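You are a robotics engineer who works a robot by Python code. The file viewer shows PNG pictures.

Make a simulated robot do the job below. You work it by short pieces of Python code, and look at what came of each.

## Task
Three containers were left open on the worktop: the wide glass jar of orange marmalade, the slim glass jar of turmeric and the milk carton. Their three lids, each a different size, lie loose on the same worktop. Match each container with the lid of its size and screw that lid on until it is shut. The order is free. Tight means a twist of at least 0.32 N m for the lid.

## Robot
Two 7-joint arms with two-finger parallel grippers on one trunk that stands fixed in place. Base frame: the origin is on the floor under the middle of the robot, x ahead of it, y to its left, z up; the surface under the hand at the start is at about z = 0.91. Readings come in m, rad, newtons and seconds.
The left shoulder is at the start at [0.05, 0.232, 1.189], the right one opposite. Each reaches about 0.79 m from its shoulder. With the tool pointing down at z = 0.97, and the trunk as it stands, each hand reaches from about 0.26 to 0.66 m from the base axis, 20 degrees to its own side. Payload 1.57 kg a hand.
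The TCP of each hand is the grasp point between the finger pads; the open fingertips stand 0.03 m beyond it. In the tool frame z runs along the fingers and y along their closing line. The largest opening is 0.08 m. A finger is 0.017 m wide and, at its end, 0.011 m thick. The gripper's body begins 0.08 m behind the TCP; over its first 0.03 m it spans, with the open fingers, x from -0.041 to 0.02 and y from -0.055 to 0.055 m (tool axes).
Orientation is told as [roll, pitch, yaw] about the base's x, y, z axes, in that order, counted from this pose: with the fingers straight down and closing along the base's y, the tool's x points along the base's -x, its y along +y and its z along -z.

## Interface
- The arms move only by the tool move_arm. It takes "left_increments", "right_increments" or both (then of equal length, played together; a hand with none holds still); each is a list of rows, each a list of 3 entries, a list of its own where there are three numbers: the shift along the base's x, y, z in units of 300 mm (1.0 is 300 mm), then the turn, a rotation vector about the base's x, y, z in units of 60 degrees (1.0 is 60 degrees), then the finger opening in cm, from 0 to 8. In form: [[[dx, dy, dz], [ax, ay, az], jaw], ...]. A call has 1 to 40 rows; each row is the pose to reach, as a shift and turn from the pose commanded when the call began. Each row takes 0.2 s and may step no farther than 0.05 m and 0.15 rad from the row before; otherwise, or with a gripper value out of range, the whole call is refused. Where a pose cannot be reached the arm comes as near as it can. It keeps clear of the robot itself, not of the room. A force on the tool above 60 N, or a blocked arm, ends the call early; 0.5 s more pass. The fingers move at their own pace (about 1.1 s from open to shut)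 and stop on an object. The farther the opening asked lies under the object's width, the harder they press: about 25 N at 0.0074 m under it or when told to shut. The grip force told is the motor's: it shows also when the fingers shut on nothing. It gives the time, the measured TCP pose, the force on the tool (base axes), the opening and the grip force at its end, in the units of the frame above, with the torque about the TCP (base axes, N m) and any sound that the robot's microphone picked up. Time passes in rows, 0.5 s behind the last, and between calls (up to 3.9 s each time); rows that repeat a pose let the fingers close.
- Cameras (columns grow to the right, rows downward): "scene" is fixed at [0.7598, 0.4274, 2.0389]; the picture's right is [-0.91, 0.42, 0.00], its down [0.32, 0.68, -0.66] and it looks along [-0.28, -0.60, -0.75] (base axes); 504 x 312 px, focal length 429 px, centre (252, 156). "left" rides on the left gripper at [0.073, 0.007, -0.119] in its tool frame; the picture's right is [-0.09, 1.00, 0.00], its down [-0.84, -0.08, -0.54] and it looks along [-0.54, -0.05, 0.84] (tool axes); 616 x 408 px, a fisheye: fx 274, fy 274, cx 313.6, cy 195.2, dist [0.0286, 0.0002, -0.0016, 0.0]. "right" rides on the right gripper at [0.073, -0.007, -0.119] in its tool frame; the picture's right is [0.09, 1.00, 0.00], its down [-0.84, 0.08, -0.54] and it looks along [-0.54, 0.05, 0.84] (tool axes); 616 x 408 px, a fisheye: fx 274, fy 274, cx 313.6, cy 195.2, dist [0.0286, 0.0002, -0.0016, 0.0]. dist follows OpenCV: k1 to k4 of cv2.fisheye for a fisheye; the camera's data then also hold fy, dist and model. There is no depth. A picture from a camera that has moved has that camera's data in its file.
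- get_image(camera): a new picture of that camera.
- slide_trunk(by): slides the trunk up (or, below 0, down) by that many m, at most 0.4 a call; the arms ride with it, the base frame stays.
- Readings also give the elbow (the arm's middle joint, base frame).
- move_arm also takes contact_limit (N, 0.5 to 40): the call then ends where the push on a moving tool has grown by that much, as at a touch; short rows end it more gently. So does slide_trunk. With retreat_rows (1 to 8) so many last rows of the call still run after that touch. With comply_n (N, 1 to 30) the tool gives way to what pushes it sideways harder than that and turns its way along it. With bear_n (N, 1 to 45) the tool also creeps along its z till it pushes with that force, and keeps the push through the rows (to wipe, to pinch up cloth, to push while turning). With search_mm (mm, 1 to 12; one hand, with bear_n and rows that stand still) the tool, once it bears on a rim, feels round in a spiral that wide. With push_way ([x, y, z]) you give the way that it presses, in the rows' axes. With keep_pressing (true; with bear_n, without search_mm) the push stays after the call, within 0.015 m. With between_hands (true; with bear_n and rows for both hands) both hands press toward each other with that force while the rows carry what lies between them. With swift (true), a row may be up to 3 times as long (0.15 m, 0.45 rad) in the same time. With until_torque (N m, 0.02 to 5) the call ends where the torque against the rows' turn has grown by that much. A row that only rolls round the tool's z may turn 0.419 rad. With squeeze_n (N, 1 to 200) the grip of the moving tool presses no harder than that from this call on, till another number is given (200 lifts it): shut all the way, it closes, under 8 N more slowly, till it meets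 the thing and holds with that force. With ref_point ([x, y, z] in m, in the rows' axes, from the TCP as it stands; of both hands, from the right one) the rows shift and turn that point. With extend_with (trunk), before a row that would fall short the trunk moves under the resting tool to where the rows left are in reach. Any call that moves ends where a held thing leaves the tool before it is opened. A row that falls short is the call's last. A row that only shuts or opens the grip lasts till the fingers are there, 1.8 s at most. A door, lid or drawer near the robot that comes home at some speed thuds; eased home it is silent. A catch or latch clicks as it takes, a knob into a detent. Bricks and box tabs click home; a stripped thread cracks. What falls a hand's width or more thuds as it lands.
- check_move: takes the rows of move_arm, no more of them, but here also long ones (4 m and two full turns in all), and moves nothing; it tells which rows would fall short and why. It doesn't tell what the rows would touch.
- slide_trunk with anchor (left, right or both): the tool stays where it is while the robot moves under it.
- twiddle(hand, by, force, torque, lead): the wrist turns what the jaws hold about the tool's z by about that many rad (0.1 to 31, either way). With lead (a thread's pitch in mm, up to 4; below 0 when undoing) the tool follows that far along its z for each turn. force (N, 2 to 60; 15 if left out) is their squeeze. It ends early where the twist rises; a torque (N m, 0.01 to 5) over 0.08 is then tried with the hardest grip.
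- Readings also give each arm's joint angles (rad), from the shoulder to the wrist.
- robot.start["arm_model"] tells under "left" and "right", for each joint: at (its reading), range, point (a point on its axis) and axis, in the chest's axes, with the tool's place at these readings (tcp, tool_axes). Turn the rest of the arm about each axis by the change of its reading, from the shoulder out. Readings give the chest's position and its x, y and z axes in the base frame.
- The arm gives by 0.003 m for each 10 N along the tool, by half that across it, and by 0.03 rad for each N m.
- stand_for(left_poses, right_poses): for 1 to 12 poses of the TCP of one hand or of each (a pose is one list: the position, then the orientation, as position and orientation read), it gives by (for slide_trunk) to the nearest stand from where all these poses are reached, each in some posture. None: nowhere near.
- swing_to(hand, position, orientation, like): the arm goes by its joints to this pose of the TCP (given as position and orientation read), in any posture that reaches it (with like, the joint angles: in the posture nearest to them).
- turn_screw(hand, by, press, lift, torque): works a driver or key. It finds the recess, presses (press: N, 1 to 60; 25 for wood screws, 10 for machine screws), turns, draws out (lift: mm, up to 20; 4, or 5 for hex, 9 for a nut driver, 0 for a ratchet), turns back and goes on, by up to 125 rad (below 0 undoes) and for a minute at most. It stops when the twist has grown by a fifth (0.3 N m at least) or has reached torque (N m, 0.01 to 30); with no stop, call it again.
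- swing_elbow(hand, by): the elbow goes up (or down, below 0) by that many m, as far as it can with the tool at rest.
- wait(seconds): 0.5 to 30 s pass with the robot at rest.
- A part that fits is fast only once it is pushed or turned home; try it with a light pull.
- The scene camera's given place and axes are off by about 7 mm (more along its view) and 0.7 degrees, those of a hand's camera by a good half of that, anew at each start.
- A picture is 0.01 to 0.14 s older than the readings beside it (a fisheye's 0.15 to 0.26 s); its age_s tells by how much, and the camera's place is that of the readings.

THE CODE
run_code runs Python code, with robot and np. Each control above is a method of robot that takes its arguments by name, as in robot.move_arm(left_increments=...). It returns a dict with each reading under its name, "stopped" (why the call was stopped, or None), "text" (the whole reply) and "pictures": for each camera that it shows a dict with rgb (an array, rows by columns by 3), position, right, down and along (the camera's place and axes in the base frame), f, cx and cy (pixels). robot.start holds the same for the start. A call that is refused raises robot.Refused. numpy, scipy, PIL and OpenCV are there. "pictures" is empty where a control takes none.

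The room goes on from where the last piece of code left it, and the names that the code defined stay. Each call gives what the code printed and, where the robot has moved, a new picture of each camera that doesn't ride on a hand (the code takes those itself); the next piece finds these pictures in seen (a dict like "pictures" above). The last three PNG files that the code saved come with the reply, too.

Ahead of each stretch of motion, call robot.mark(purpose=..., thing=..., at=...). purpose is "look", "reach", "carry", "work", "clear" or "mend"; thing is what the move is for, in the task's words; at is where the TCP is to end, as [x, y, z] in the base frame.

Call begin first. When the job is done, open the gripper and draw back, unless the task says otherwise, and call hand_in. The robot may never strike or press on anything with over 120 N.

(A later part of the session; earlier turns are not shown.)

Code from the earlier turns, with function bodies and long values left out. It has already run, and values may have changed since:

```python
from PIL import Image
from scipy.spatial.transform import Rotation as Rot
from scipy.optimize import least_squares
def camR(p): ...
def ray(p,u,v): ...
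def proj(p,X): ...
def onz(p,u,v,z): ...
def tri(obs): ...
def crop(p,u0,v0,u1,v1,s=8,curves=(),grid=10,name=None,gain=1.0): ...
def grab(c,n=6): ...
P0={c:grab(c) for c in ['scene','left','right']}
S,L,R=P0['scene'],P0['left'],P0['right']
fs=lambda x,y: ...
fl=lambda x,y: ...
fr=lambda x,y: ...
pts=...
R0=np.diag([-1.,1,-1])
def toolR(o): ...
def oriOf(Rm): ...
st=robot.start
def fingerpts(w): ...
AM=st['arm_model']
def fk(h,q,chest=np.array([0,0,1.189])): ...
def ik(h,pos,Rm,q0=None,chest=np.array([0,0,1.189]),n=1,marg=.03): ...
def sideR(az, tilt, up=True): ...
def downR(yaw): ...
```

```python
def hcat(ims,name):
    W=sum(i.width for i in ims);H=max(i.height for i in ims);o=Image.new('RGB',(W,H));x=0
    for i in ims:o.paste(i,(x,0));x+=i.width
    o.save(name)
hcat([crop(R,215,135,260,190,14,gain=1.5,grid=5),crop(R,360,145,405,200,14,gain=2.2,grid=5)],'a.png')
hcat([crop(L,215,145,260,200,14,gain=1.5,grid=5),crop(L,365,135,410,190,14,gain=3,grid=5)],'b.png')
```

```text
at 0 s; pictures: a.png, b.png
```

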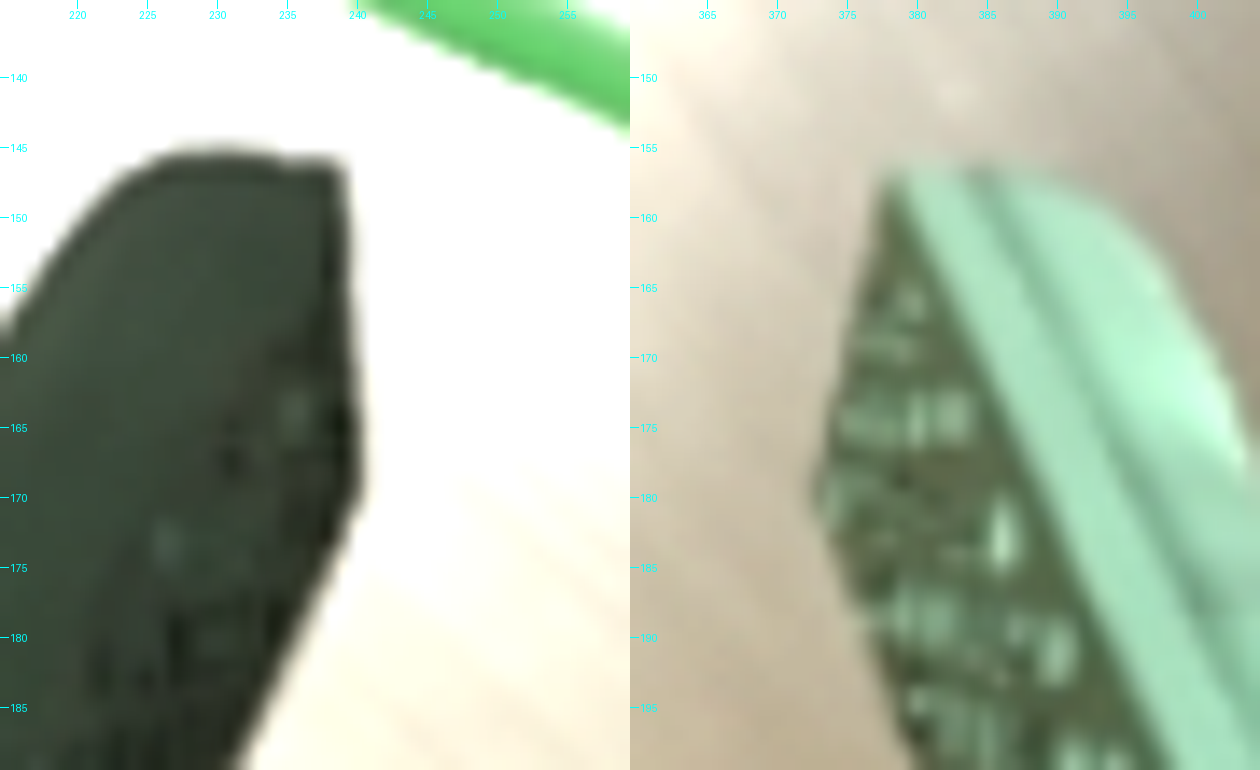

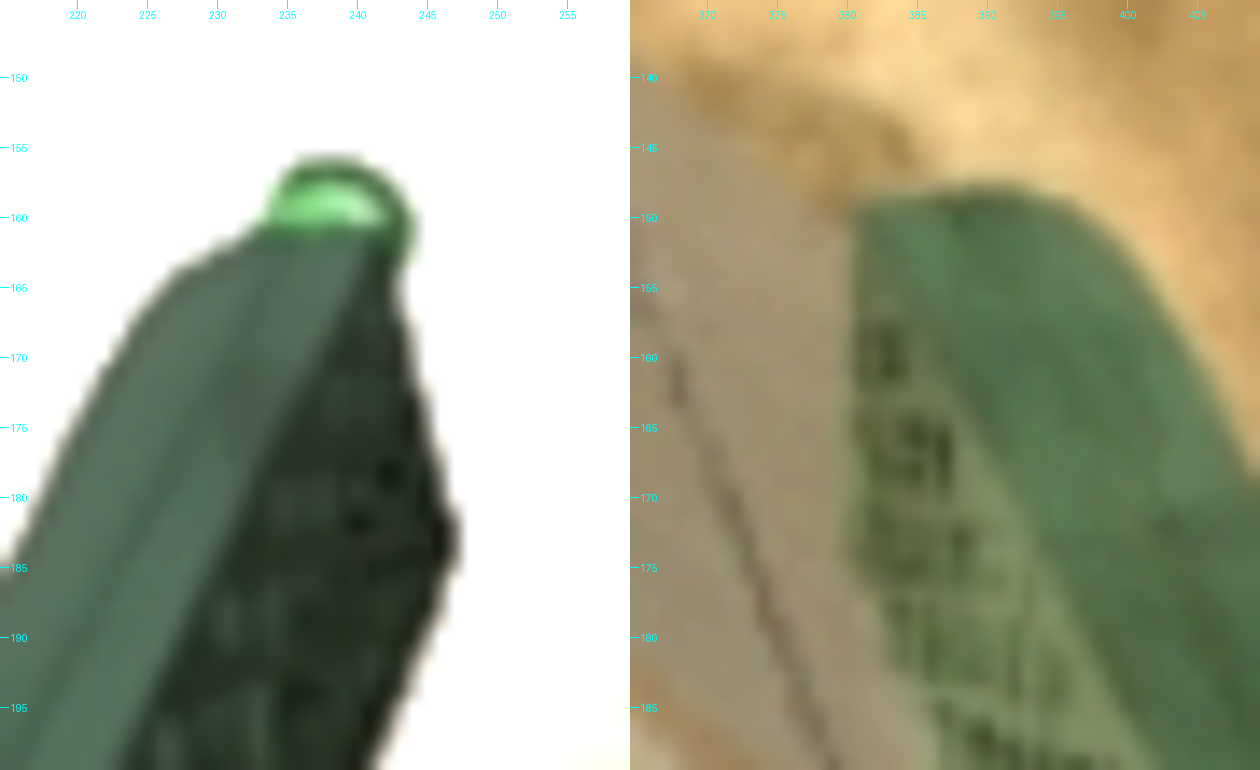

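```python
V={}   # views: name -> dict(cam, p, tcp, R, w)
def addview(name,cam,p,r):
    d=dict(cam=cam,p=p)
    if cam!='scene':
        d.update(tcp=np.array(r[cam+'_position']),R=toolR(r[cam+'_orientation']),w=r[cam+'_grip_width'],q=np.array(r[cam+'_joint angles']),chest=np.array(r['chest position']))
        print(name,'cam in tool',d['R'].T@(p['position']-d['tcp']),'fk-tcp',fk(cam,d['q'],d['chest'])[0]-d['tcp'])
    V[name]=d
addview('S0','scene',S,st);addview('L0','left',L,st);addview('R0','right',R,st)
OBS=[]
for k,o in pts.items():
    for p,u,v in o:
        OBS.append((k,'S0' if p is S else 'L0' if p is L else 'R0',u,v,1.2 if k[:4] in('marm','turm') else .9 if k[0] in 'cb' else .4))
# fingertip corners: (view, sx, sy, u, v)
FOBS=[('R0',1,-1,239.2,145.8),('R0',-1,-1,240.6,170.3),('R0',1,1,377.9,156.4),('R0',-1,1,372.3,180.3),
      ('L0',1,-1,242.3,160.2),('L0',-1,-1,247.5,184),('L0',1,1,380.6,149),('L0',-1,1,380,174)]
CAMT={'right':np.array([.073,-.007,-.119]),'left':np.array([.073,.007,-.119])}
def corr(name,c,dv=None):
    v=V[name];p=dict(v['p']);Rc=camR(p)
    U,_,W=np.linalg.svd(Rc);Rc=U@W
    pos=p['position']+Rc@c[:3]; Rc=Rc@Rot.from_rotvec(c[3:]).as_matrix()
    if dv is not None:
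        Q=Rot.from_rotvec(dv[3:]).as_matrix(); pos=v['tcp']+Q@(pos-v['tcp'])+dv[:3]; Rc=Q@Rc
    p.update(position=pos,right=Rc[:,0],down=Rc[:,1],along=Rc[:,2]);return p
PRI={'b1':(2,.91,.003),'b2':(2,.91,.003)}
def BA(verbose=True):
    global CAL,PT,DV,GAP
    names=sorted({o[0] for o in OBS});vs=[n for n in V if V[n]['cam']!='scene' and any(o[1]==n for o in OBS)];cams=['scene','left','right']
    X0=[tri([(V[o[1]]['p'],o[2],o[3]) for o in OBS if o[0]==k])[0] for k in names]
    x0=np.r_[np.zeros(20+6*len(vs)),np.ravel(X0)]
    def un(x): return dict(zip(cams,x[:18].reshape(3,6))),x[18:20],dict(zip(vs,x[20:20+6*len(vs)].reshape(-1,6))),dict(zip(names,x[20+6*len(vs):].reshape(-1,3)))
    def f(x):
        C,g,D,X=un(x);r=[]
        PP={n:corr(n,C[V[n]['cam']],D.get(n)) for n in {o[1] for o in OBS}}
        for k,n,u,v,s in OBS: r+=list((proj(PP[n],X[k])[0]-[u,v])/s)
        for n,sx,sy,u,v in FOBS:
            w=V[n];Y=w['tcp']+w['R']@[sx*.0085,sy*(w['w']+g[0])/2,.03+g[1]]
            r+=list((proj(corr(n,C[w['cam']]),Y)[0]-[u,v])/.8)
        for c in cams: r+=list(C[c]/(np.array([.007,.007,.012,.012,.012,.012])*(1 if c=='scene' else .45)))
        r+=[g[0]/.003,g[1]/.001]
        for n in vs: r+=list(D[n]/[.0006,.0006,.0006,.0015,.0015,.0015])
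        for k,(i,val,s) in PRI.items(): r.append((X[k][i]-val)/s)
        return np.array(r)
    s=least_squares(f,x0,x_scale=1e-3);CAL,GAP,DV,PT=un(s.x)
    sd=un(np.sqrt(np.diag(np.linalg.inv(s.jac.T@s.jac))))
    if verbose:
        print('cost',2*s.cost,len(s.fun)-len(x0),'gap',GAP)
        for c in cams: print(c,CAL[c],'+-',sd[0][c])
        for k in names: print(k,PT[k],'+-',sd[3][k])
        for i,o in enumerate(OBS):
            if np.abs(s.fun[2*i:2*i+2]).max()>2: print('big',o,s.fun[2*i:2*i+2])
def C_(n): return corr(n,CAL[V[n]['cam']],DV.get(n))
BA()
last=dict(st)
def show(r,hs=('right',)):
    global last
    last=r
    print('t',r['time'],'stopped:',r['stopped'],'| chest',r.get('chest position'))
    for h in hs: print(h,'p',r[h+'_position'],'o',np.degrees(r[h+'_orientation']).round(1),'F',r[h+'_force'],'T',r[h+'_ft_torque'],'w',r[h+'_grip_width'],'g',r[h+'_gripper_force'],'\n   q',r[h+'_joint angles'],'elb',r[h+'_elbow'])
    for k in r:
        if k not in st: print('  ',k,r[k])
def pose(h): return np.array(last[h+'_position']),toolR(last[h+'_orientation'])
def bez(cp,s):
    cp=[np.array(c,float) for c in cp]
    while len(cp)>1: cp=[(1-s)*a+s*b for a,b in zip(cp[:-1],cp[1:])]
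    return cp[0]
def sm(s,a=0,b=1):
    s=np.clip((s-a)/(b-a),0,1);return s*s*(3-2*s)
def mkpath(cp,Rf,jf,vmax=.04,wmax=.135,nmin=3):
    ss=np.linspace(0,1,401);Pp=np.array([bez(cp,s) for s in ss]);RR=[Rf(s) for s in ss]
    c=np.r_[0,np.cumsum([max(np.linalg.norm(Pp[i+1]-Pp[i])/vmax,Rot.from_matrix(RR[i+1]@RR[i].T).magnitude()/wmax,1e-6) for i in range(400)])]
    n=max(nmin,int(np.ceil(c[-1]+2)));w=np.ones(n)
    if n>=5: w[[0,-1]]=.3;w[[1,-2]]=.7
    else: w[[0,-1]]=.5
    u=np.interp(np.cumsum(w)/w.sum()*c[-1],c,ss)
    return [(bez(cp,s),Rf(s),jf(s)) for s in u]
def slerp(Ra,Rb,a=0,b=1):
    rv=Rot.from_matrix(Rb@Ra.T).as_rotvec()
    return lambda s:Rot.from_rotvec(rv*np.clip((s-a)/(b-a),0,1)).as_matrix()@Ra
def torows(path,p0,Ra):
    return [[list(map(float,(p-p0)/.3)),list(map(float,Rot.from_matrix(Rm@Ra.T).as_rotvec()/np.radians(60))),float(j)] for p,Rm,j in path]
def plan(h,cps,Rb,j0,j1=None,ra=(0,1),ja=(0,1),**k):
    p0,Ra=pose(h);j1=j0 if j1 is None else j1
    path=mkpath([p0]+list(cps),slerp(Ra,Rb,*ra),lambda s:j0+(j1-j0)*sm(s,*ja),**k)
    return torows(path,p0,Ra),path
g=PT['green']
rows,path=plan('right',[[.41,-.28,1.28],[g[0],g[1],1.2],[g[0],g[1],.985]],downR(90),8,4.6)
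print(len(rows),robot.check_move(right_increments=rows)['text'])
```

```text
L0 cam in tool [ 0.0726  0.0096 -0.12  ] fk-tcp [0.0013 0.0013 0.0003]
R0 cam in tool [ 0.0712 -0.0069 -0.1176] fk-tcp [ 0.0014 -0.0007 -0.0002]
cost 19.289277828833356 55 gap [ 0.0031 -0.0001]
scene [ 0.0026 -0.0019  0.0121  0.0027  0.0084  0.006 ] +- [0.0059 0.0062 0.007  0.0048 0.0046 0.0049]
left [-0.0022 -0.0019  0.0018  0.0032  0.0034 -0.0023] +- [0.0007 0.0009 0.0023 0.0038 0.0036 0.0026]
right [ 0.0039 -0.0003 -0.0011 -0.0013 -0.002   0.0027] +- [0.0008 0.0009 0.0023 0.004  0.0043 0.0034]
b1 [ 0.3476 -0.3905  0.9112] +- [0.0021 0.002  0.0026]
b2 [ 0.3217 -0.4511  0.9098] +- [0.0022 0.0022 0.0027]
c1 [ 0.3482 -0.3885  1.1296] +- [0.0015 0.0011 0.0028]
c2 [ 0.3218 -0.4511  1.1318] +- [0.0015 0.0014 0.0031]
c3 [ 0.3815 -0.4754  1.1328] +- [0.0017 0.0017 0.0033]
c4 [ 0.4085 -0.4132  1.1321] +- [0.0017 0.0013 0.0029]
flange [ 0.3646 -0.4317  1.1347] +- [0.0013 0.001  0.0024]
gold [ 0.5403 -0.1343  0.9209] +- [0.0024 0.0017 0.0032]
green [ 0.4412 -0.2338  0.9202] +- [0.002  0.0016 0.0032]
marm_fill [ 0.5171 -0.3647  0.973 ] +- [0.0032 0.0024 0.0052]
marm_top [ 0.516  -0.3652  1.0106] +- [0.0031 0.0023 0.0048]
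orange [ 0.3572 -0.3185  0.927 ] +- [0.0018 0.0015 0.0029]
spout [ 0.3647 -0.4318  1.1445] +- [0.0013 0.0009 0.0023]
turm_fill [ 0.7069 -0.298   0.9734] +- [0.0038 0.0026 0.0044]
turm_top [ 0.7065 -0.2986  1.0063] +- [0.0037 0.0025 0.0041]
15 every row is in reach
at 0 s; pictures: scene
```

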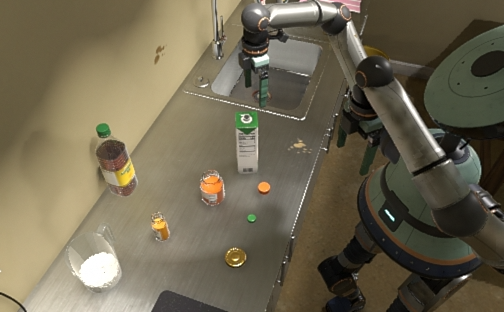

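```python
robot.mark(purpose='reach',thing='green lid of the milk carton',at=[float(g[0]),float(g[1]),.942])
r=robot.move_arm(right_increments=rows);show(r);print(r['text']);print(r['pictures'].keys())
addview('R1','right',grab('right',3),r)
def full(n,name,s=2,curves=(),gain=1): return crop(V[n]['p'],0,0,V[n]['p']['rgb'].shape[1],V[n]['p']['rgb'].shape[0],s,curves,grid=50,name=name,gain=gain)
full('R1','a.png',curves=[(proj(C_('R1'),np.array(list(PT.values()))),(255,0,0))])
```

```text
t 3.5 stopped: None | chest [0.0008, -0.0001, 1.189]
right p [0.4424, -0.2343, 0.9845] o [ 0.1 -0.2 90.1] F [0.0, -0.7, 0.5] T [-0.02, -0.02, -0.03] w 0.0468 g 0.0 
   q [-0.993, 2.421, 0.805, 1.792, 1.943, -1.155, -0.749] elb [0.2513, -0.4172, 1.3043]
   right joints allow a turn about the tool's z of [3.84, -2.269]
time: 3.5
left_position: [0.2786, -0.056, 1.3288]
left_orientation: [0.0, -0.001, 0.0]
left_force: [-0.1, 1.1, 0.2]
left_ft_torque: [0.02, 0.01, -0.02]
left_grip_width: 0.0799
left_gripper_force: 0.0
left_joint angles: [2.384, -0.059, -1.297, 1.155, -0.838, 2.011, -1.639]
left_elbow: [0.2462, 0.1984, 1.404]
right_position: [0.4424, -0.2343, 0.9845]
right_orientation: [0.001, -0.003, 1.573]
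right_force: [0.0, -0.7, 0.5]
right_ft_torque: [-0.02, -0.02, -0.03]
right_grip_width: 0.0468
right_gripper_force: 0.0
right_joint angles: [-0.993, 2.421, 0.805, 1.792, 1.943, -1.155, -0.749]
right_elbow: [0.2513, -0.4172, 1.3043]
right joints allow a turn about the tool's z of: [3.84, -2.269]
trunk travel left (down, up): [-0.357, 0.085]
chest position: [0.0008, -0.0001, 1.189]
chest axes: [[1.0, 0.0, 0.0], [0.0, 1.0, 0.0], [0.0, 0.0, 1.0]]
dict_keys([])
R1 cam in tool [ 0.0735 -0.008  -0.118 ] fk-tcp [0.0014 0.0006 0.0007]
at 4 s; pictures: scene, a.png
```

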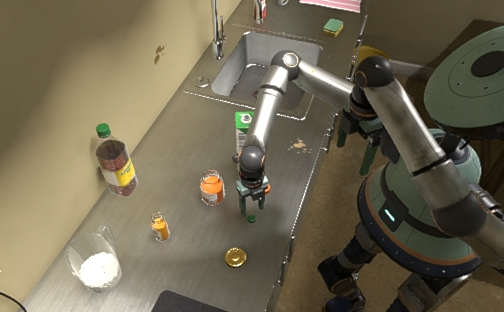

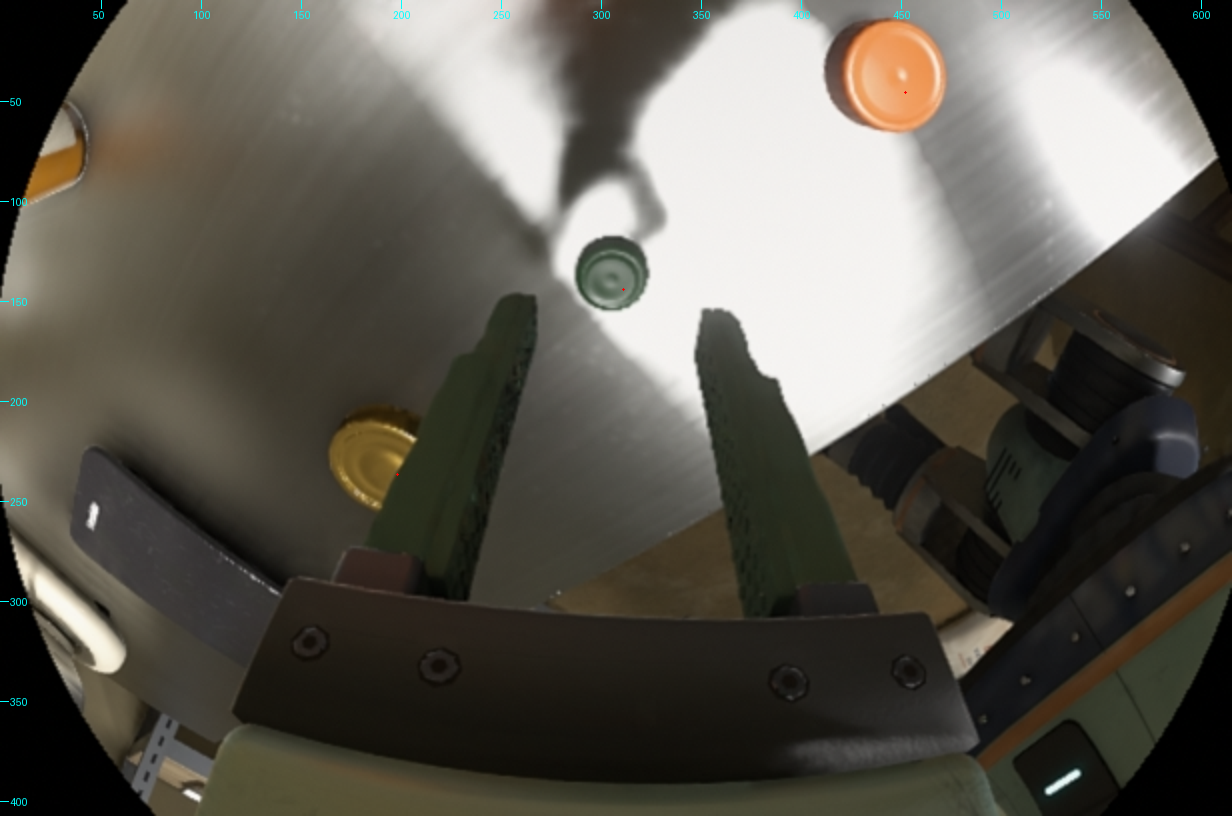

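```python
p=V['R1']['p']
hcat([crop(p,250,110,365,190,11,gain=1.3,grid=5)],'a.png')
hcat([crop(p,405,0,480,70,9,grid=5),crop(p,158,195,220,260,10,gain=1.8,grid=5)],'b.png')
for n in('R0','R1'):
    v=V[n];print(v['R'].T@camR(v['p']))
    t,Rf,_=fk('right',v['q'],v['chest']);print(Rf.T@(v['p']['position']-t),Rot.from_matrix(Rf@v['R'].T).as_rotvec())
for i in range(3): print(robot.get_image(camera='right')['pictures']['right']['position'],robot.get_image(camera='left')['pictures']['left']['position'])
```

```text
[[ 0.0925 -0.838  -0.5377]
 [ 0.9957  0.0779  0.05  ]
 [-0.0001 -0.54    0.8417]]
[ 0.0727 -0.006  -0.1177] [0.0017 0.0006 0.0006]
[[ 0.0928 -0.836  -0.5409]
 [ 0.9957  0.0776  0.0507]
 [-0.0004 -0.5432  0.8396]]
[ 0.0741 -0.0065 -0.1173] [-0.0002  0.0006  0.001 ]
[ 0.4507 -0.3081  1.1023] [ 0.2058 -0.0464  1.4486]
[ 0.4507 -0.3081  1.1023] [ 0.2058 -0.0464  1.4486]
[ 0.4507 -0.3081  1.1023] [ 0.2058 -0.0464  1.4486]
at 4 s; pictures: a.png, b.png
```

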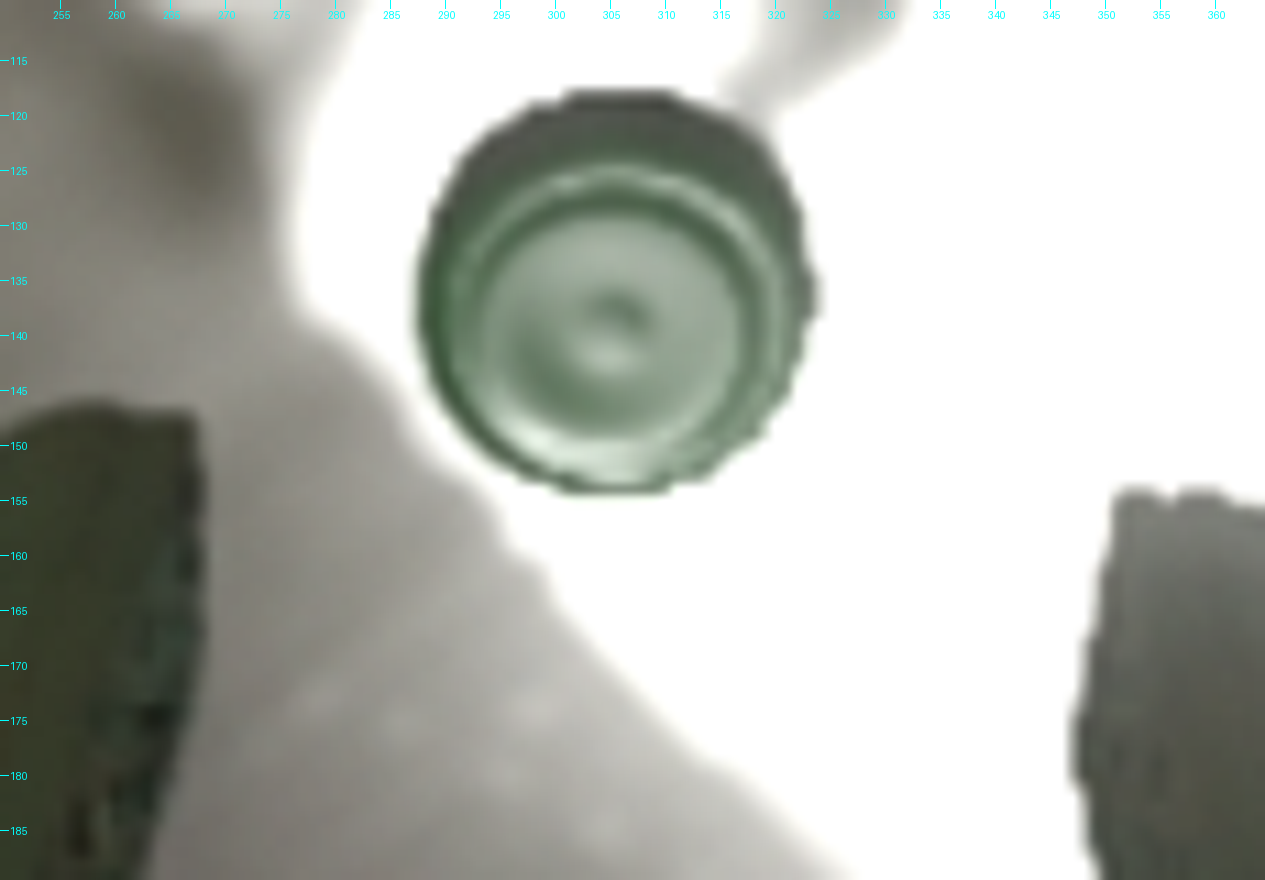

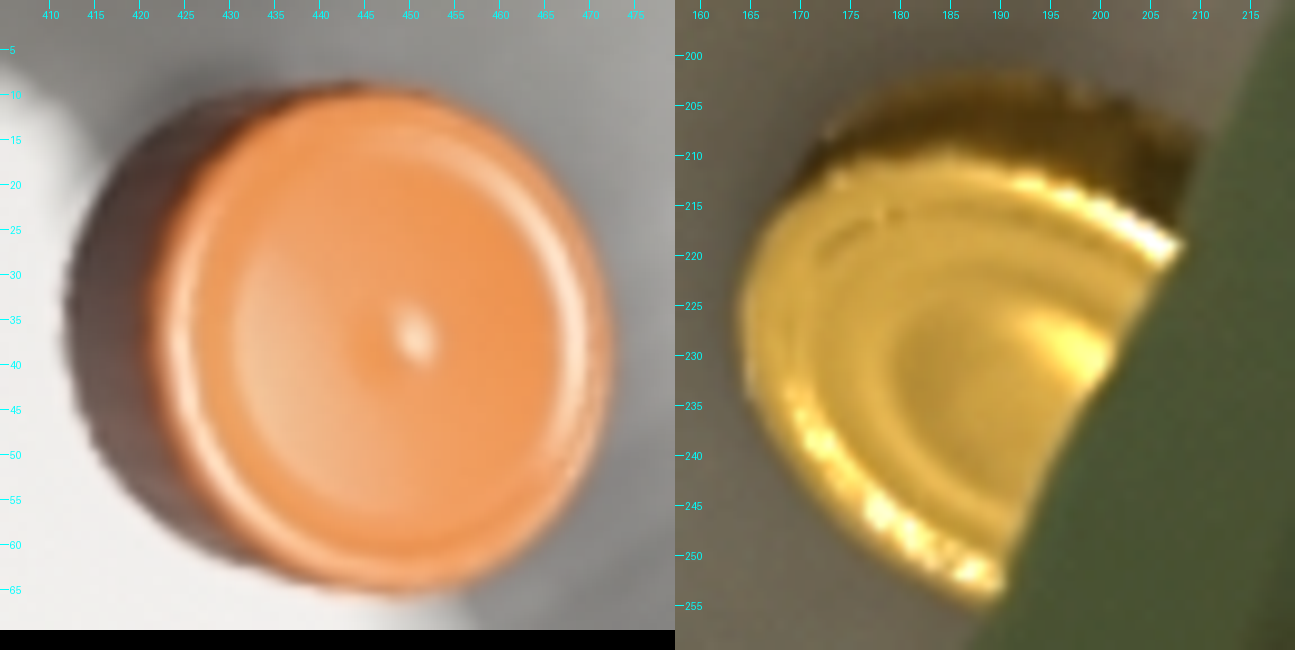

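```python
def orth(M): U,_,W=np.linalg.svd(M);return U@W
MR=orth(np.array([[.0925,-.837,-.5395],[.9957,.0777,.0503],[0,-.5418,.8405]]))
MOUNT={'right':MR,'left':np.diag([1,-1,1.])@MR@np.diag([-1,1,1.])}
def fuse(v):
    h=v['cam'];ch=np.array([0,0,v['chest'][2]])
    t1,R1=v['tcp0'],v['R0'];t2,R2,_=fk(h,v['q'],ch)
    R3=orth(camR(v['p']))@MOUNT[h].T;Rm=orth(R1+orth(R2)+R3);t3=v['p']['position']-Rm@CAMT[h]
    v['tcp']=(t1+t2+t3)/3;v['R']=Rm
    print('fused',v['tcp'],np.degrees(oriOf(Rm)).round(2),'dev mm',((np.array([t1,t2,t3])-v['tcp'])*1e3).round(1).tolist())
def addview(name,cam,p,r):
    d=dict(cam=cam,p=p);V[name]=d
    if cam!='scene':
        d.update(tcp0=np.array(r[cam+'_position']),R0=toolR(r[cam+'_orientation']),w=r[cam+'_grip_width'],q=np.array(r[cam+'_joint angles']),chest=np.array(r['chest position']));fuse(d)
addview('L0','left',L,st);addview('R0','right',R,st);addview('R1','right',V['R1']['p'],last)
def corr(name,c,dv=None):
    v=V[name];p=dict(v['p']);h=v['cam']
    if h=='scene': Rc=orth(camR(p));pos=p['position']
    else:
        t,Rm=v['tcp'],v['R']
        if dv is not None: t=t+dv[:3];Rm=Rot.from_rotvec(dv[3:]).as_matrix()@Rm
        Rc=Rm@MOUNT[h];pos=t+Rm@CAMT[h]
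    pos=pos+Rc@c[:3]; Rc=Rc@Rot.from_rotvec(c[3:]).as_matrix()
    p.update(position=pos,right=Rc[:,0],down=Rc[:,1],along=Rc[:,2]);return p
OBS+=[('green','R1',305.1,139.1,.4),('orange','R1',446.9,37.5,.6),('gold','R1',191.5,235,1.2)]
FOBS+=[('R1',1,-1,267.6,146.8),('R1',-1,-1,268.3,171.5),('R1',1,1,350.7,153.8),('R1',-1,1,346.7,178)]
BA()
```

```text
fused [ 0.2789 -0.0547  1.3291] [ 0.02 -0.02  0.03] dev mm [[-0.3, -1.4, -0.4], [0.2, 0.1, -0.1], [0.1, 1.3, 0.5]]
fused [ 0.3566 -0.3945  1.279 ] [ 0.03 -0.    0.01] dev mm [[-0.8, 0.1, 0.6], [-0.2, -0.4, 0.4], [0.9, 0.3, -0.9]]
fused [ 0.4429 -0.2342  0.9844] [ 0.08 -0.2  90.15] dev mm [[-0.5, -0.1, 0.1], [0.1, 0.6, 0.8], [0.4, -0.5, -0.9]]
cost 27.111797424769275 69 gap [ 0.0016 -0.0004]
scene [ 0.0029 -0.0015  0.0104  0.0013  0.0058  0.01  ] +- [0.0059 0.0061 0.0056 0.0047 0.0045 0.004 ]
left [ 0.0006 -0.0023  0.0035 -0.0017  0.0018 -0.0028] +- [0.0006 0.0008 0.0016 0.003  0.0028 0.0025]
right [ 0.0038 -0.0005  0.0033 -0.0053 -0.0029  0.0032] +- [0.0005 0.0007 0.0016 0.0032 0.0029 0.0031]
b1 [ 0.3514 -0.3905  0.9102] +- [0.0015 0.0016 0.0024]
b2 [ 0.3254 -0.4509  0.9092] +- [0.0016 0.0018 0.0026]
c1 [ 0.351  -0.3889  1.1276] +- [0.0011 0.001  0.0025]
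c2 [ 0.3245 -0.4513  1.13  ] +- [0.0011 0.0013 0.0028]
c3 [ 0.3841 -0.4755  1.1314] +- [0.0014 0.0015 0.003 ]
c4 [ 0.4112 -0.4136  1.1304] +- [0.0014 0.0011 0.0026]
flange [ 0.3672 -0.432   1.133 ] +- [0.0009 0.0008 0.002 ]
gold [ 0.5448 -0.1342  0.9196] +- [0.0011 0.0011 0.0021]
green [ 0.4454 -0.2341  0.9181] +- [0.0006 0.001  0.0023]
marm_fill [ 0.5209 -0.3651  0.9716] +- [0.0027 0.0021 0.0049]
marm_top [ 0.5196 -0.3656  1.0092] +- [0.0027 0.002  0.0046]
orange [ 0.3614 -0.319   0.9241] +- [0.0008 0.0008 0.0018]
spout [ 0.3673 -0.432   1.1429] +- [0.0009 0.0008 0.002 ]
turm_fill [ 0.7112 -0.2984  0.9729] +- [0.0031 0.0023 0.004 ]
turm_top [ 0.7107 -0.299   1.0057] +- [0.003  0.0022 0.0038]
at 4 s; pictures: none, as the robot has not moved
```

```python
def pose(h):
    r=last;t2,R2,_=fk(h,np.array(r[h+'_joint angles']),np.array([0,0,r['chest position'][2]]))
    return (np.array(r[h+'_position'])+t2)/2,orth(toolR(r[h+'_orientation'])+R2)
g=PT['green']
rows,path=plan('right',[[g[0],g[1],.965],[g[0],g[1],.944]],downR(90),4.6,vmax=.02)
r=robot.move_arm(right_increments=rows);show(r)
addview('R2','right',grab('right',3),r)
crop(V['R2']['p'],250,125,365,205,11,[(proj(C_('R2'),g),(255,0,0))],gain=1.3,grid=5,name='a.png')
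crop(V['R2']['p'],425,0,520,100,8,[(proj(C_('R2'),PT['orange']),(255,0,0))],grid=5,name='b.png')
```

```text
t 5.1 stopped: None | chest [0.0008, -0.0001, 1.189]
right p [0.4468, -0.2349, 0.9453] o [-0.2 -0.1 90. ] F [-0.8, -0.4, -0.1] T [-0.02, 0.02, 0.04] w 0.0468 g 0.2 
   q [-1.079, 2.445, 0.77, 1.778, 1.88, -1.059, -0.724] elb [0.2631, -0.4111, 1.2867]
   right joints allow a turn about the tool's z of [3.665, -2.269]
fused [ 0.446  -0.2345  0.9438] [-0.23 -0.03 90.03] dev mm [[0.8, -0.4, 1.5], [-0.6, 0.5, -0.2], [-0.2, -0.2, -1.3]]
at 5 s; pictures: scene, a.png, b.png
```

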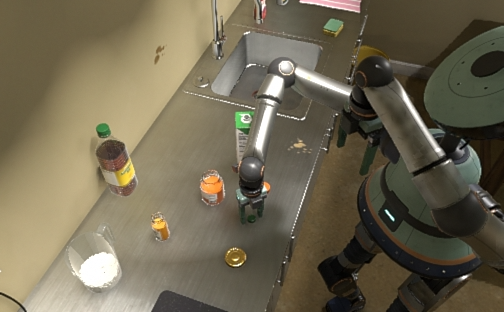

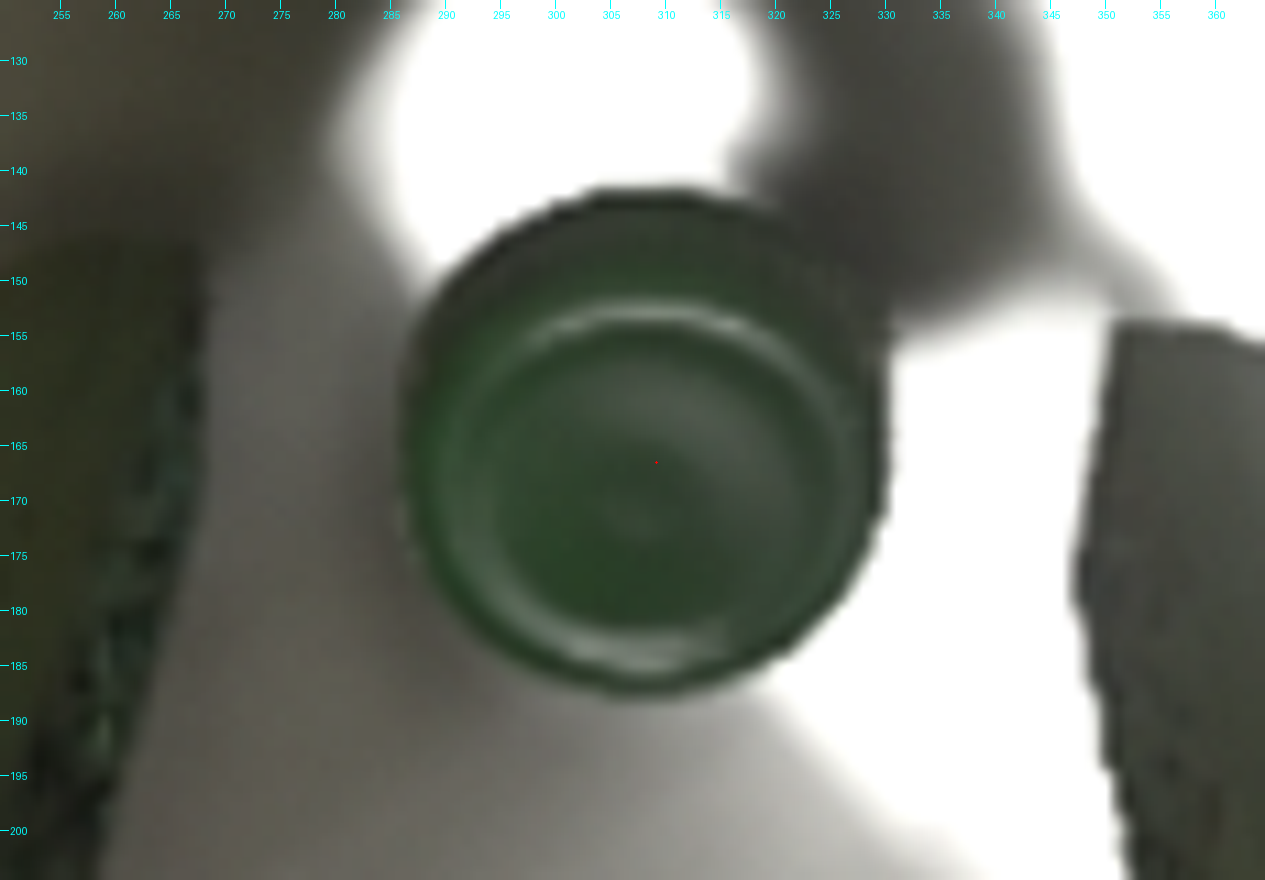

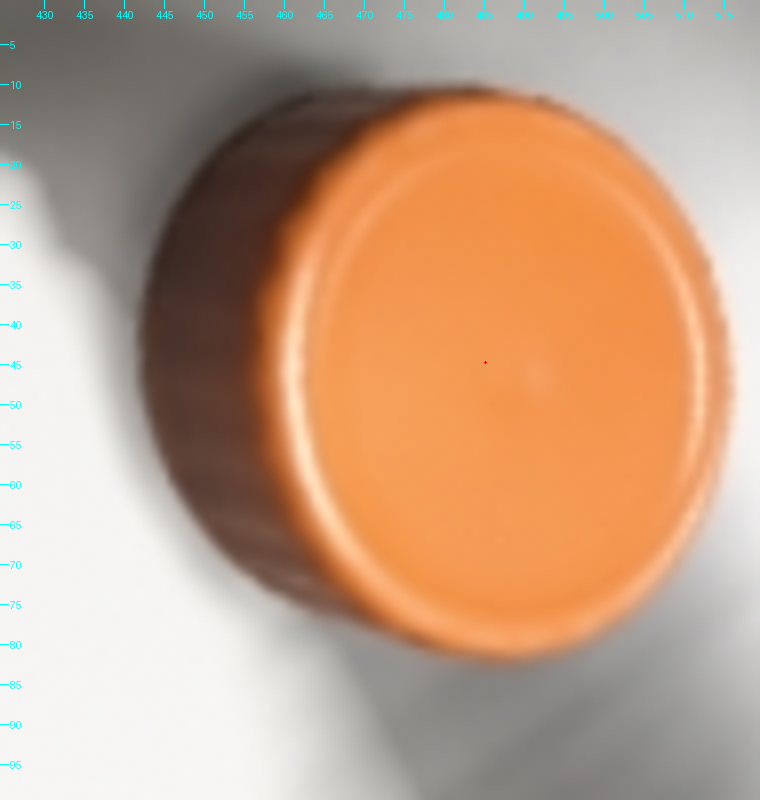

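```python
OBS=[o for o in OBS if not(o[0]=='orange' and o[1]=='R1') and not(o[0]=='green' and o[1]=='R1')]
OBS+=[('green','R1',305.1,139.5,.4),('orange','R1',447.9,37.8,.6),('green','R2',307.8,169.7,.4),('orange','R2',488.5,47.2,.7)]
BA()
def circ(c,r,n=48,z=None):
    a=np.linspace(0,2*np.pi,n,endpoint=False);return np.c_[c[0]+r*np.cos(a),c[1]+r*np.sin(a),np.full(n,c[2] if z is None else z)]
def cdist(p,uv,c,r,z):
    # radial miss (m) of pixel rays on the plane z from a circle
    return np.array([np.linalg.norm(onz(p,u,v,z)[:2]-c[:2])-r for u,v in uv])
def px(u0,v0,s,l): return [(u0+x/s-.5,v0+y/s-.5) for x,y in l]
g=PT['green'];o=PT['orange']
gs=px(250,125,11,[(399,440),(891,450)]);gb=px(250,125,11,[(650,187),(520,218),(450,272),(740,197)])
rg=np.mean(cdist(C_('R2'),gs,g,0,g[2]-.003));print('green r',rg)
print('table',least_squares(lambda z:cdist(C_('R2'),gb,g,rg,z[0]),[.91],x_scale=1e-3).x)
os_=px(425,0,8,[(470,88),(470,655)]);ob=px(425,0,8,[(139,350),(180,195),(185,520),(250,590),(250,115)])
ro=np.mean(cdist(C_('R2'),os_,o,0,o[2]-.002));print('orange r',ro)
print('table',least_squares(lambda z:cdist(C_('R2'),ob,o,ro,z[0]),[.91],x_scale=1e-3).x)
t=V['R2']['tcp']+DV['R2'][:3];print('tcp',t,'lid in tool',V['R2']['R'].T@(g-t))
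crop(R,245,95,300,145,16,[(proj(C_('R0'),circ(PT['spout'],rr)),c) for rr,c in((.009,'red'),(.0105,'blue'))]+[(proj(C_('R0'),circ(PT['flange'],.016)),'red')],name='a.png')
```

```text
cost 33.98793570539945 73 gap [ 0.0016 -0.0004]
scene [ 0.0029 -0.0013  0.0122  0.0018  0.0058  0.0106] +- [0.0059 0.0061 0.0055 0.0047 0.0045 0.004 ]
left [ 0.0007 -0.0026  0.0037 -0.0032  0.0012 -0.0031] +- [0.0006 0.0007 0.0016 0.003  0.0027 0.0025]
right [ 0.0037 -0.0009  0.0036 -0.0073 -0.0019  0.0032] +- [0.0005 0.0007 0.0016 0.0031 0.0028 0.0031]
b1 [ 0.3519 -0.3901  0.911 ] +- [0.0014 0.0016 0.0024]
b2 [ 0.326  -0.4504  0.9097] +- [0.0016 0.0018 0.0026]
c1 [ 0.3511 -0.3885  1.1283] +- [0.0011 0.001  0.0025]
c2 [ 0.3246 -0.4507  1.1309] +- [0.0011 0.0013 0.0028]
c3 [ 0.384  -0.4747  1.1324] +- [0.0014 0.0015 0.0029]
c4 [ 0.4111 -0.4131  1.1313] +- [0.0014 0.0011 0.0026]
flange [ 0.3672 -0.4315  1.1338] +- [0.0009 0.0008 0.002 ]
gold [ 0.5446 -0.1343  0.9212] +- [0.001  0.0011 0.002 ]
green [ 0.4457 -0.2338  0.92  ] +- [0.0005 0.0009 0.0021]
marm_fill [ 0.5207 -0.3646  0.9732] +- [0.0027 0.0021 0.0049]
marm_top [ 0.5194 -0.3652  1.0106] +- [0.0027 0.002  0.0045]
orange [ 0.3615 -0.3185  0.9266] +- [0.0008 0.0008 0.0017]
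spout [ 0.3673 -0.4316  1.1437] +- [0.0009 0.0008 0.002 ]
turm_fill [ 0.7105 -0.2981  0.9747] +- [0.003  0.0023 0.004 ]
turm_top [ 0.71   -0.2987  1.0074] +- [0.0029 0.0022 0.0037]
green r 0.013045113781139133
table [0.909]
orange r 0.018926824928794484
table [0.9084]
tcp [ 0.4458 -0.235   0.9431] lid in tool [-0.0011  0.0001  0.0231]
at 5 s; pictures: a.png
```

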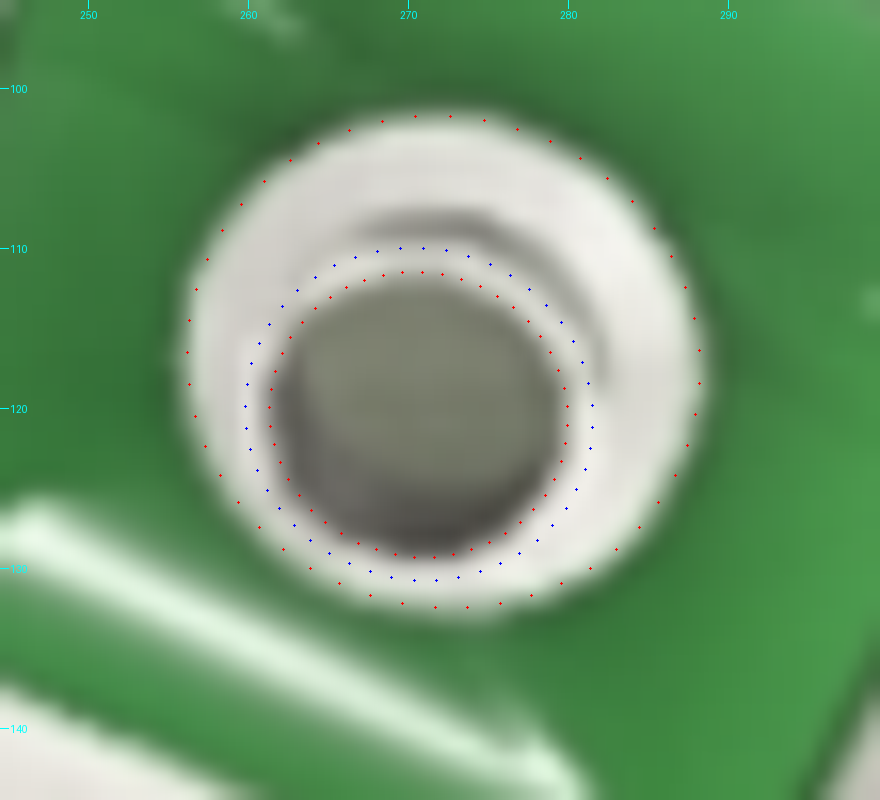

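```python
def row(d=(0,0,0),rv=(0,0,0),j=0): return [[float(x)/.3 for x in d],[float(x)/60 for x in rv],float(j)]
rows=[row((0,.001,-z*1e-3),j=3.8) for z in (1.5,2.5,3.3,4,4.7,5.4,6.1,6.8,7.5)]
r=robot.move_arm(right_increments=rows,contact_limit=2.5);show(r)
addview('R3','right',grab('right',3),r)
crop(V['R3']['p'],250,125,365,205,11,[(proj(C_('R3'),g),(255,0,0))],gain=1.8,grid=5,name='a.png')
```

```text
t 6.8 stopped: stopped in row 6 (right hand): the force on the tool changed by as much as was asked; the commanded pose now lies on the row's line, as far along as the tool got | chest [0.0007, -0.0001, 1.189]
right p [0.4445, -0.2333, 0.9402] o [-0.2 -0.1 90.1] F [-0.1, 0.4, 0.4] T [0.01, 0.02, -0.02] w 0.0376 g 0.1 
   q [-1.084, 2.449, 0.766, 1.78, 1.874, -1.051, -0.717] elb [0.2664, -0.411, 1.2858]
   right joints allow a turn about the tool's z of [3.665, -2.269]
   stopped in row 6 (right hand) the force on the tool changed by as much as was asked; the commanded pose now lies on the row's line, as far along as the tool got
fused [ 0.4449 -0.2333  0.94  ] [-0.22  0.03 90.07] dev mm [[-0.4, -0.0, 0.2], [-0.1, -0.2, 0.6], [0.5, 0.2, -0.8]]
at 7 s; pictures: scene, a.png
```

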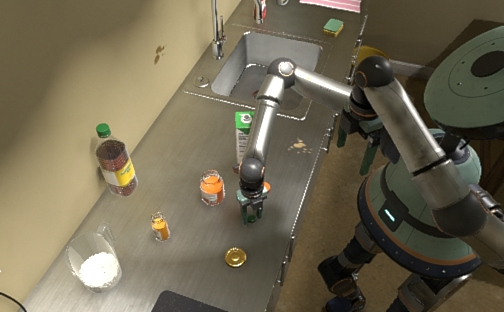

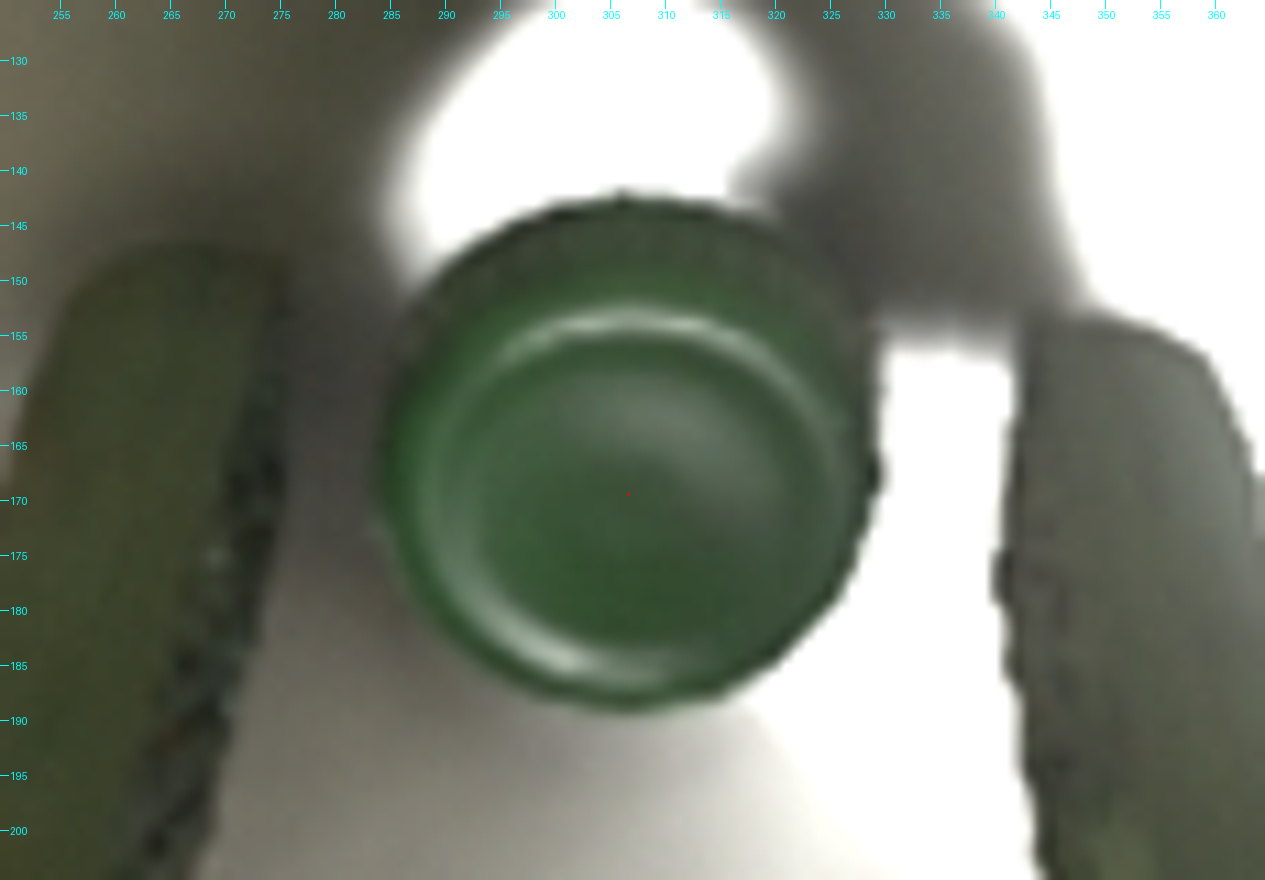

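```python
rows=[row((.0006,0,.0018),j=3.8),row((.0006,0,.0018),j=0)]
r=robot.move_arm(right_increments=rows);show(r)
addview('R4','right',grab('right',3),r)
OBS+=[('green','R3',306.5,170.6,.4)]
FOBS+=[('R3',1,-1,275.7,147.5),('R3',-1,-1,275.8,172.2),('R3',1,1,342.6,153),('R3',-1,1,339.5,177.3)]
PRI={'b1':(2,.91,.0015),'b2':(2,.91,.0015),'green':(2,.921,.0008),'orange':(2,.928,.0008)}
BA()
def tp(n,x):
    v=V[n];d=DV.get(n,np.zeros(6));return v['tcp']+d[:3]+np.atleast_2d(x)@(Rot.from_rotvec(d[3:]).as_matrix()@v['R']).T
crop(V['R4']['p'],250,125,365,205,11,[(proj(C_('R4'),tp('R4',circ([0,0,.0318],.013))),'red'),(proj(C_('R4'),tp('R4',circ([0,0,.0218],.0127))),'yellow')],gain=1.8,grid=5,name='a.png')
```

```text
t 7.7 stopped: None | chest [0.0008, -0.0001, 1.189]
right p [0.4446, -0.2344, 0.9423] o [-0.2 -0.1 90.1] F [0.3, 0.3, -0.3] T [-0.01, -0.01, 0.03] w 0.0263 g 25.5 
   q [-1.08, 2.447, 0.768, 1.782, 1.878, -1.056, -0.719] elb [0.2645, -0.4088, 1.288]
   right joints allow a turn about the tool's z of [3.665, -2.269]
fused [ 0.445  -0.234   0.9418] [-0.17 -0.01 90.08] dev mm [[-0.4, -0.4, 0.5], [-0.7, 0.8, 0.6], [1.1, -0.4, -1.1]]
cost 38.63647265903214 85 gap [ 0.0016 -0.0006]
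scene [ 0.0031 -0.0016  0.0126  0.002   0.0057  0.0111] +- [0.0058 0.0061 0.0052 0.0046 0.0045 0.0038]
left [ 0.0008 -0.0026  0.0034 -0.0042  0.0008 -0.003 ] +- [0.0005 0.0007 0.0013 0.0027 0.0026 0.0024]
right [ 0.0036 -0.0009  0.0028 -0.0082 -0.0021  0.0034] +- [0.0005 0.0007 0.0011 0.0028 0.0027 0.0029]
b1 [ 0.3522 -0.3904  0.9105] +- [0.0014 0.0015 0.0014]
b2 [ 0.3263 -0.4506  0.91  ] +- [0.0015 0.0016 0.0014]
c1 [ 0.351  -0.3886  1.129 ] +- [0.0011 0.001  0.0021]
c2 [ 0.3246 -0.4508  1.1315] +- [0.0011 0.0013 0.0025]
c3 [ 0.384  -0.4748  1.133 ] +- [0.0014 0.0015 0.0026]
c4 [ 0.4111 -0.4132  1.132 ] +- [0.0014 0.0011 0.0022]
flange [ 0.3672 -0.4316  1.1345] +- [0.0008 0.0007 0.0015]
gold [ 0.5447 -0.1345  0.9222] +- [0.001  0.001  0.0014]
green [ 0.4458 -0.234   0.921 ] +- [0.0004 0.0006 0.0007]
marm_fill [ 0.5208 -0.3647  0.9742] +- [0.0027 0.0021 0.0046]
marm_top [ 0.5194 -0.3653  1.0115] +- [0.0026 0.0019 0.0043]
orange [ 0.3617 -0.3185  0.9277] +- [0.0007 0.0007 0.0007]
spout [ 0.3673 -0.4316  1.1443] +- [0.0008 0.0007 0.0015]
turm_fill [ 0.7105 -0.2982  0.9759] +- [0.003  0.0022 0.0035]
turm_top [ 0.7099 -0.2988  1.0086] +- [0.0029 0.0021 0.0033]
at 8 s; pictures: scene, a.png
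```

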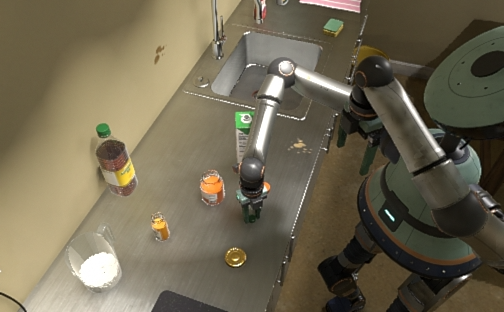

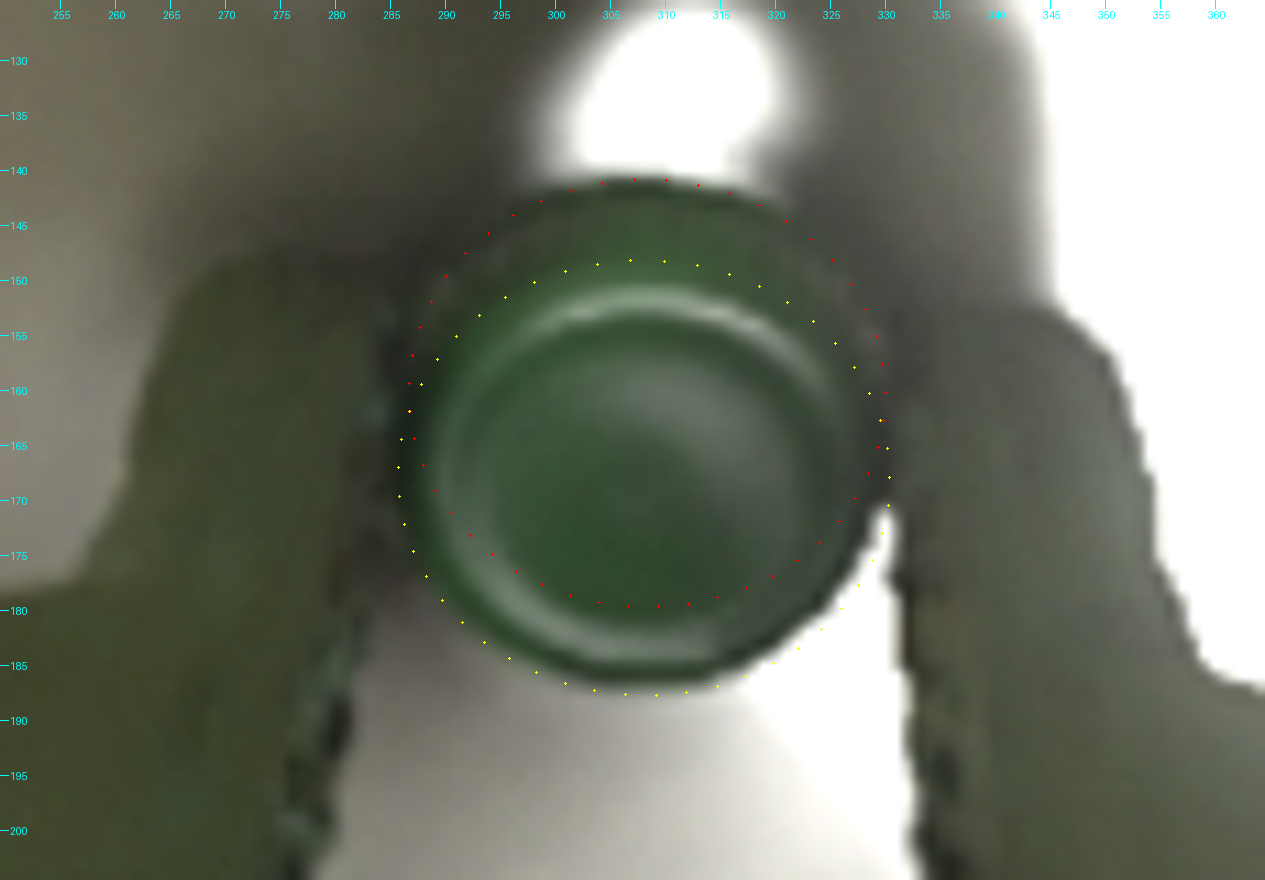

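```python
sp=PT['spout'];p0,_=pose('right')
rows,path=plan('right',[p0+[0,0,.2],[.425,-.28,1.26],[sp[0],sp[1],1.221]],downR(160),0)
for p_,_,_ in path: print(p_,np.linalg.norm(p_[:2]-sp[:2]).round(3))
c=robot.check_move(right_increments=rows);print(c['text'])
if 'every row' in c['text']:
    robot.mark(purpose='carry',thing='green lid to the milk carton',at=[float(sp[0]),float(sp[1]),1.172])
    r=robot.move_arm(right_increments=rows);show(r)
    addview('R5','right',grab('right',3),r)
    crop(V['R5']['p'],230,70,390,200,7,[(proj(C_('R5'),np.array([PT[k] for k in('c1','c2','c3','c4')])),'red'),(proj(C_('R5'),circ(sp,.009)),'red'),(proj(C_('R5'),circ(PT['flange'],.0163)),'blue')],name='a.png')
```

```text
[ 0.4444 -0.2339  0.9541] 0.212
[ 0.4442 -0.2344  0.9814] 0.212
[ 0.4433 -0.2366  1.0205] 0.209
[ 0.4415 -0.2408  1.0593] 0.205
[ 0.4387 -0.2478  1.0976] 0.197
[ 0.4344 -0.2586  1.1349] 0.186
[ 0.4279 -0.2749  1.1697] 0.168
[ 0.4191 -0.2972  1.198 ] 0.144
[ 0.4082 -0.3252  1.2174] 0.114
[ 0.395  -0.3592  1.2272] 0.078
[ 0.381  -0.3957  1.2276] 0.039
[ 0.3714 -0.4209  1.2235] 0.011
[ 0.3673 -0.4316  1.221 ] 0.0
every row is in reach
t 10.8 stopped: None | chest [-0.0013, -0.0015, 1.1876]
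right p [0.3677, -0.4316, 1.2195] o [  0.2   0.1 159.6] F [0.7, -0.2, 0.3] T [0.06, -0.01, 0.0] w 0.0263 g 24.8 
   q [-0.264, 2.075, 0.641, 1.531, 2.063, -1.892, -2.519] elb [0.1055, -0.4851, 1.3287]
   right joints allow a turn about the tool's z of [5.76, -0.524]
fused [ 0.3684 -0.4313  1.2194] [  0.29   0.14 159.68] dev mm [[-0.7, -0.3, 0.1], [-0.4, 0.5, 0.3], [1.1, -0.2, -0.4]]
at 11 s; pictures: scene, a.png
```

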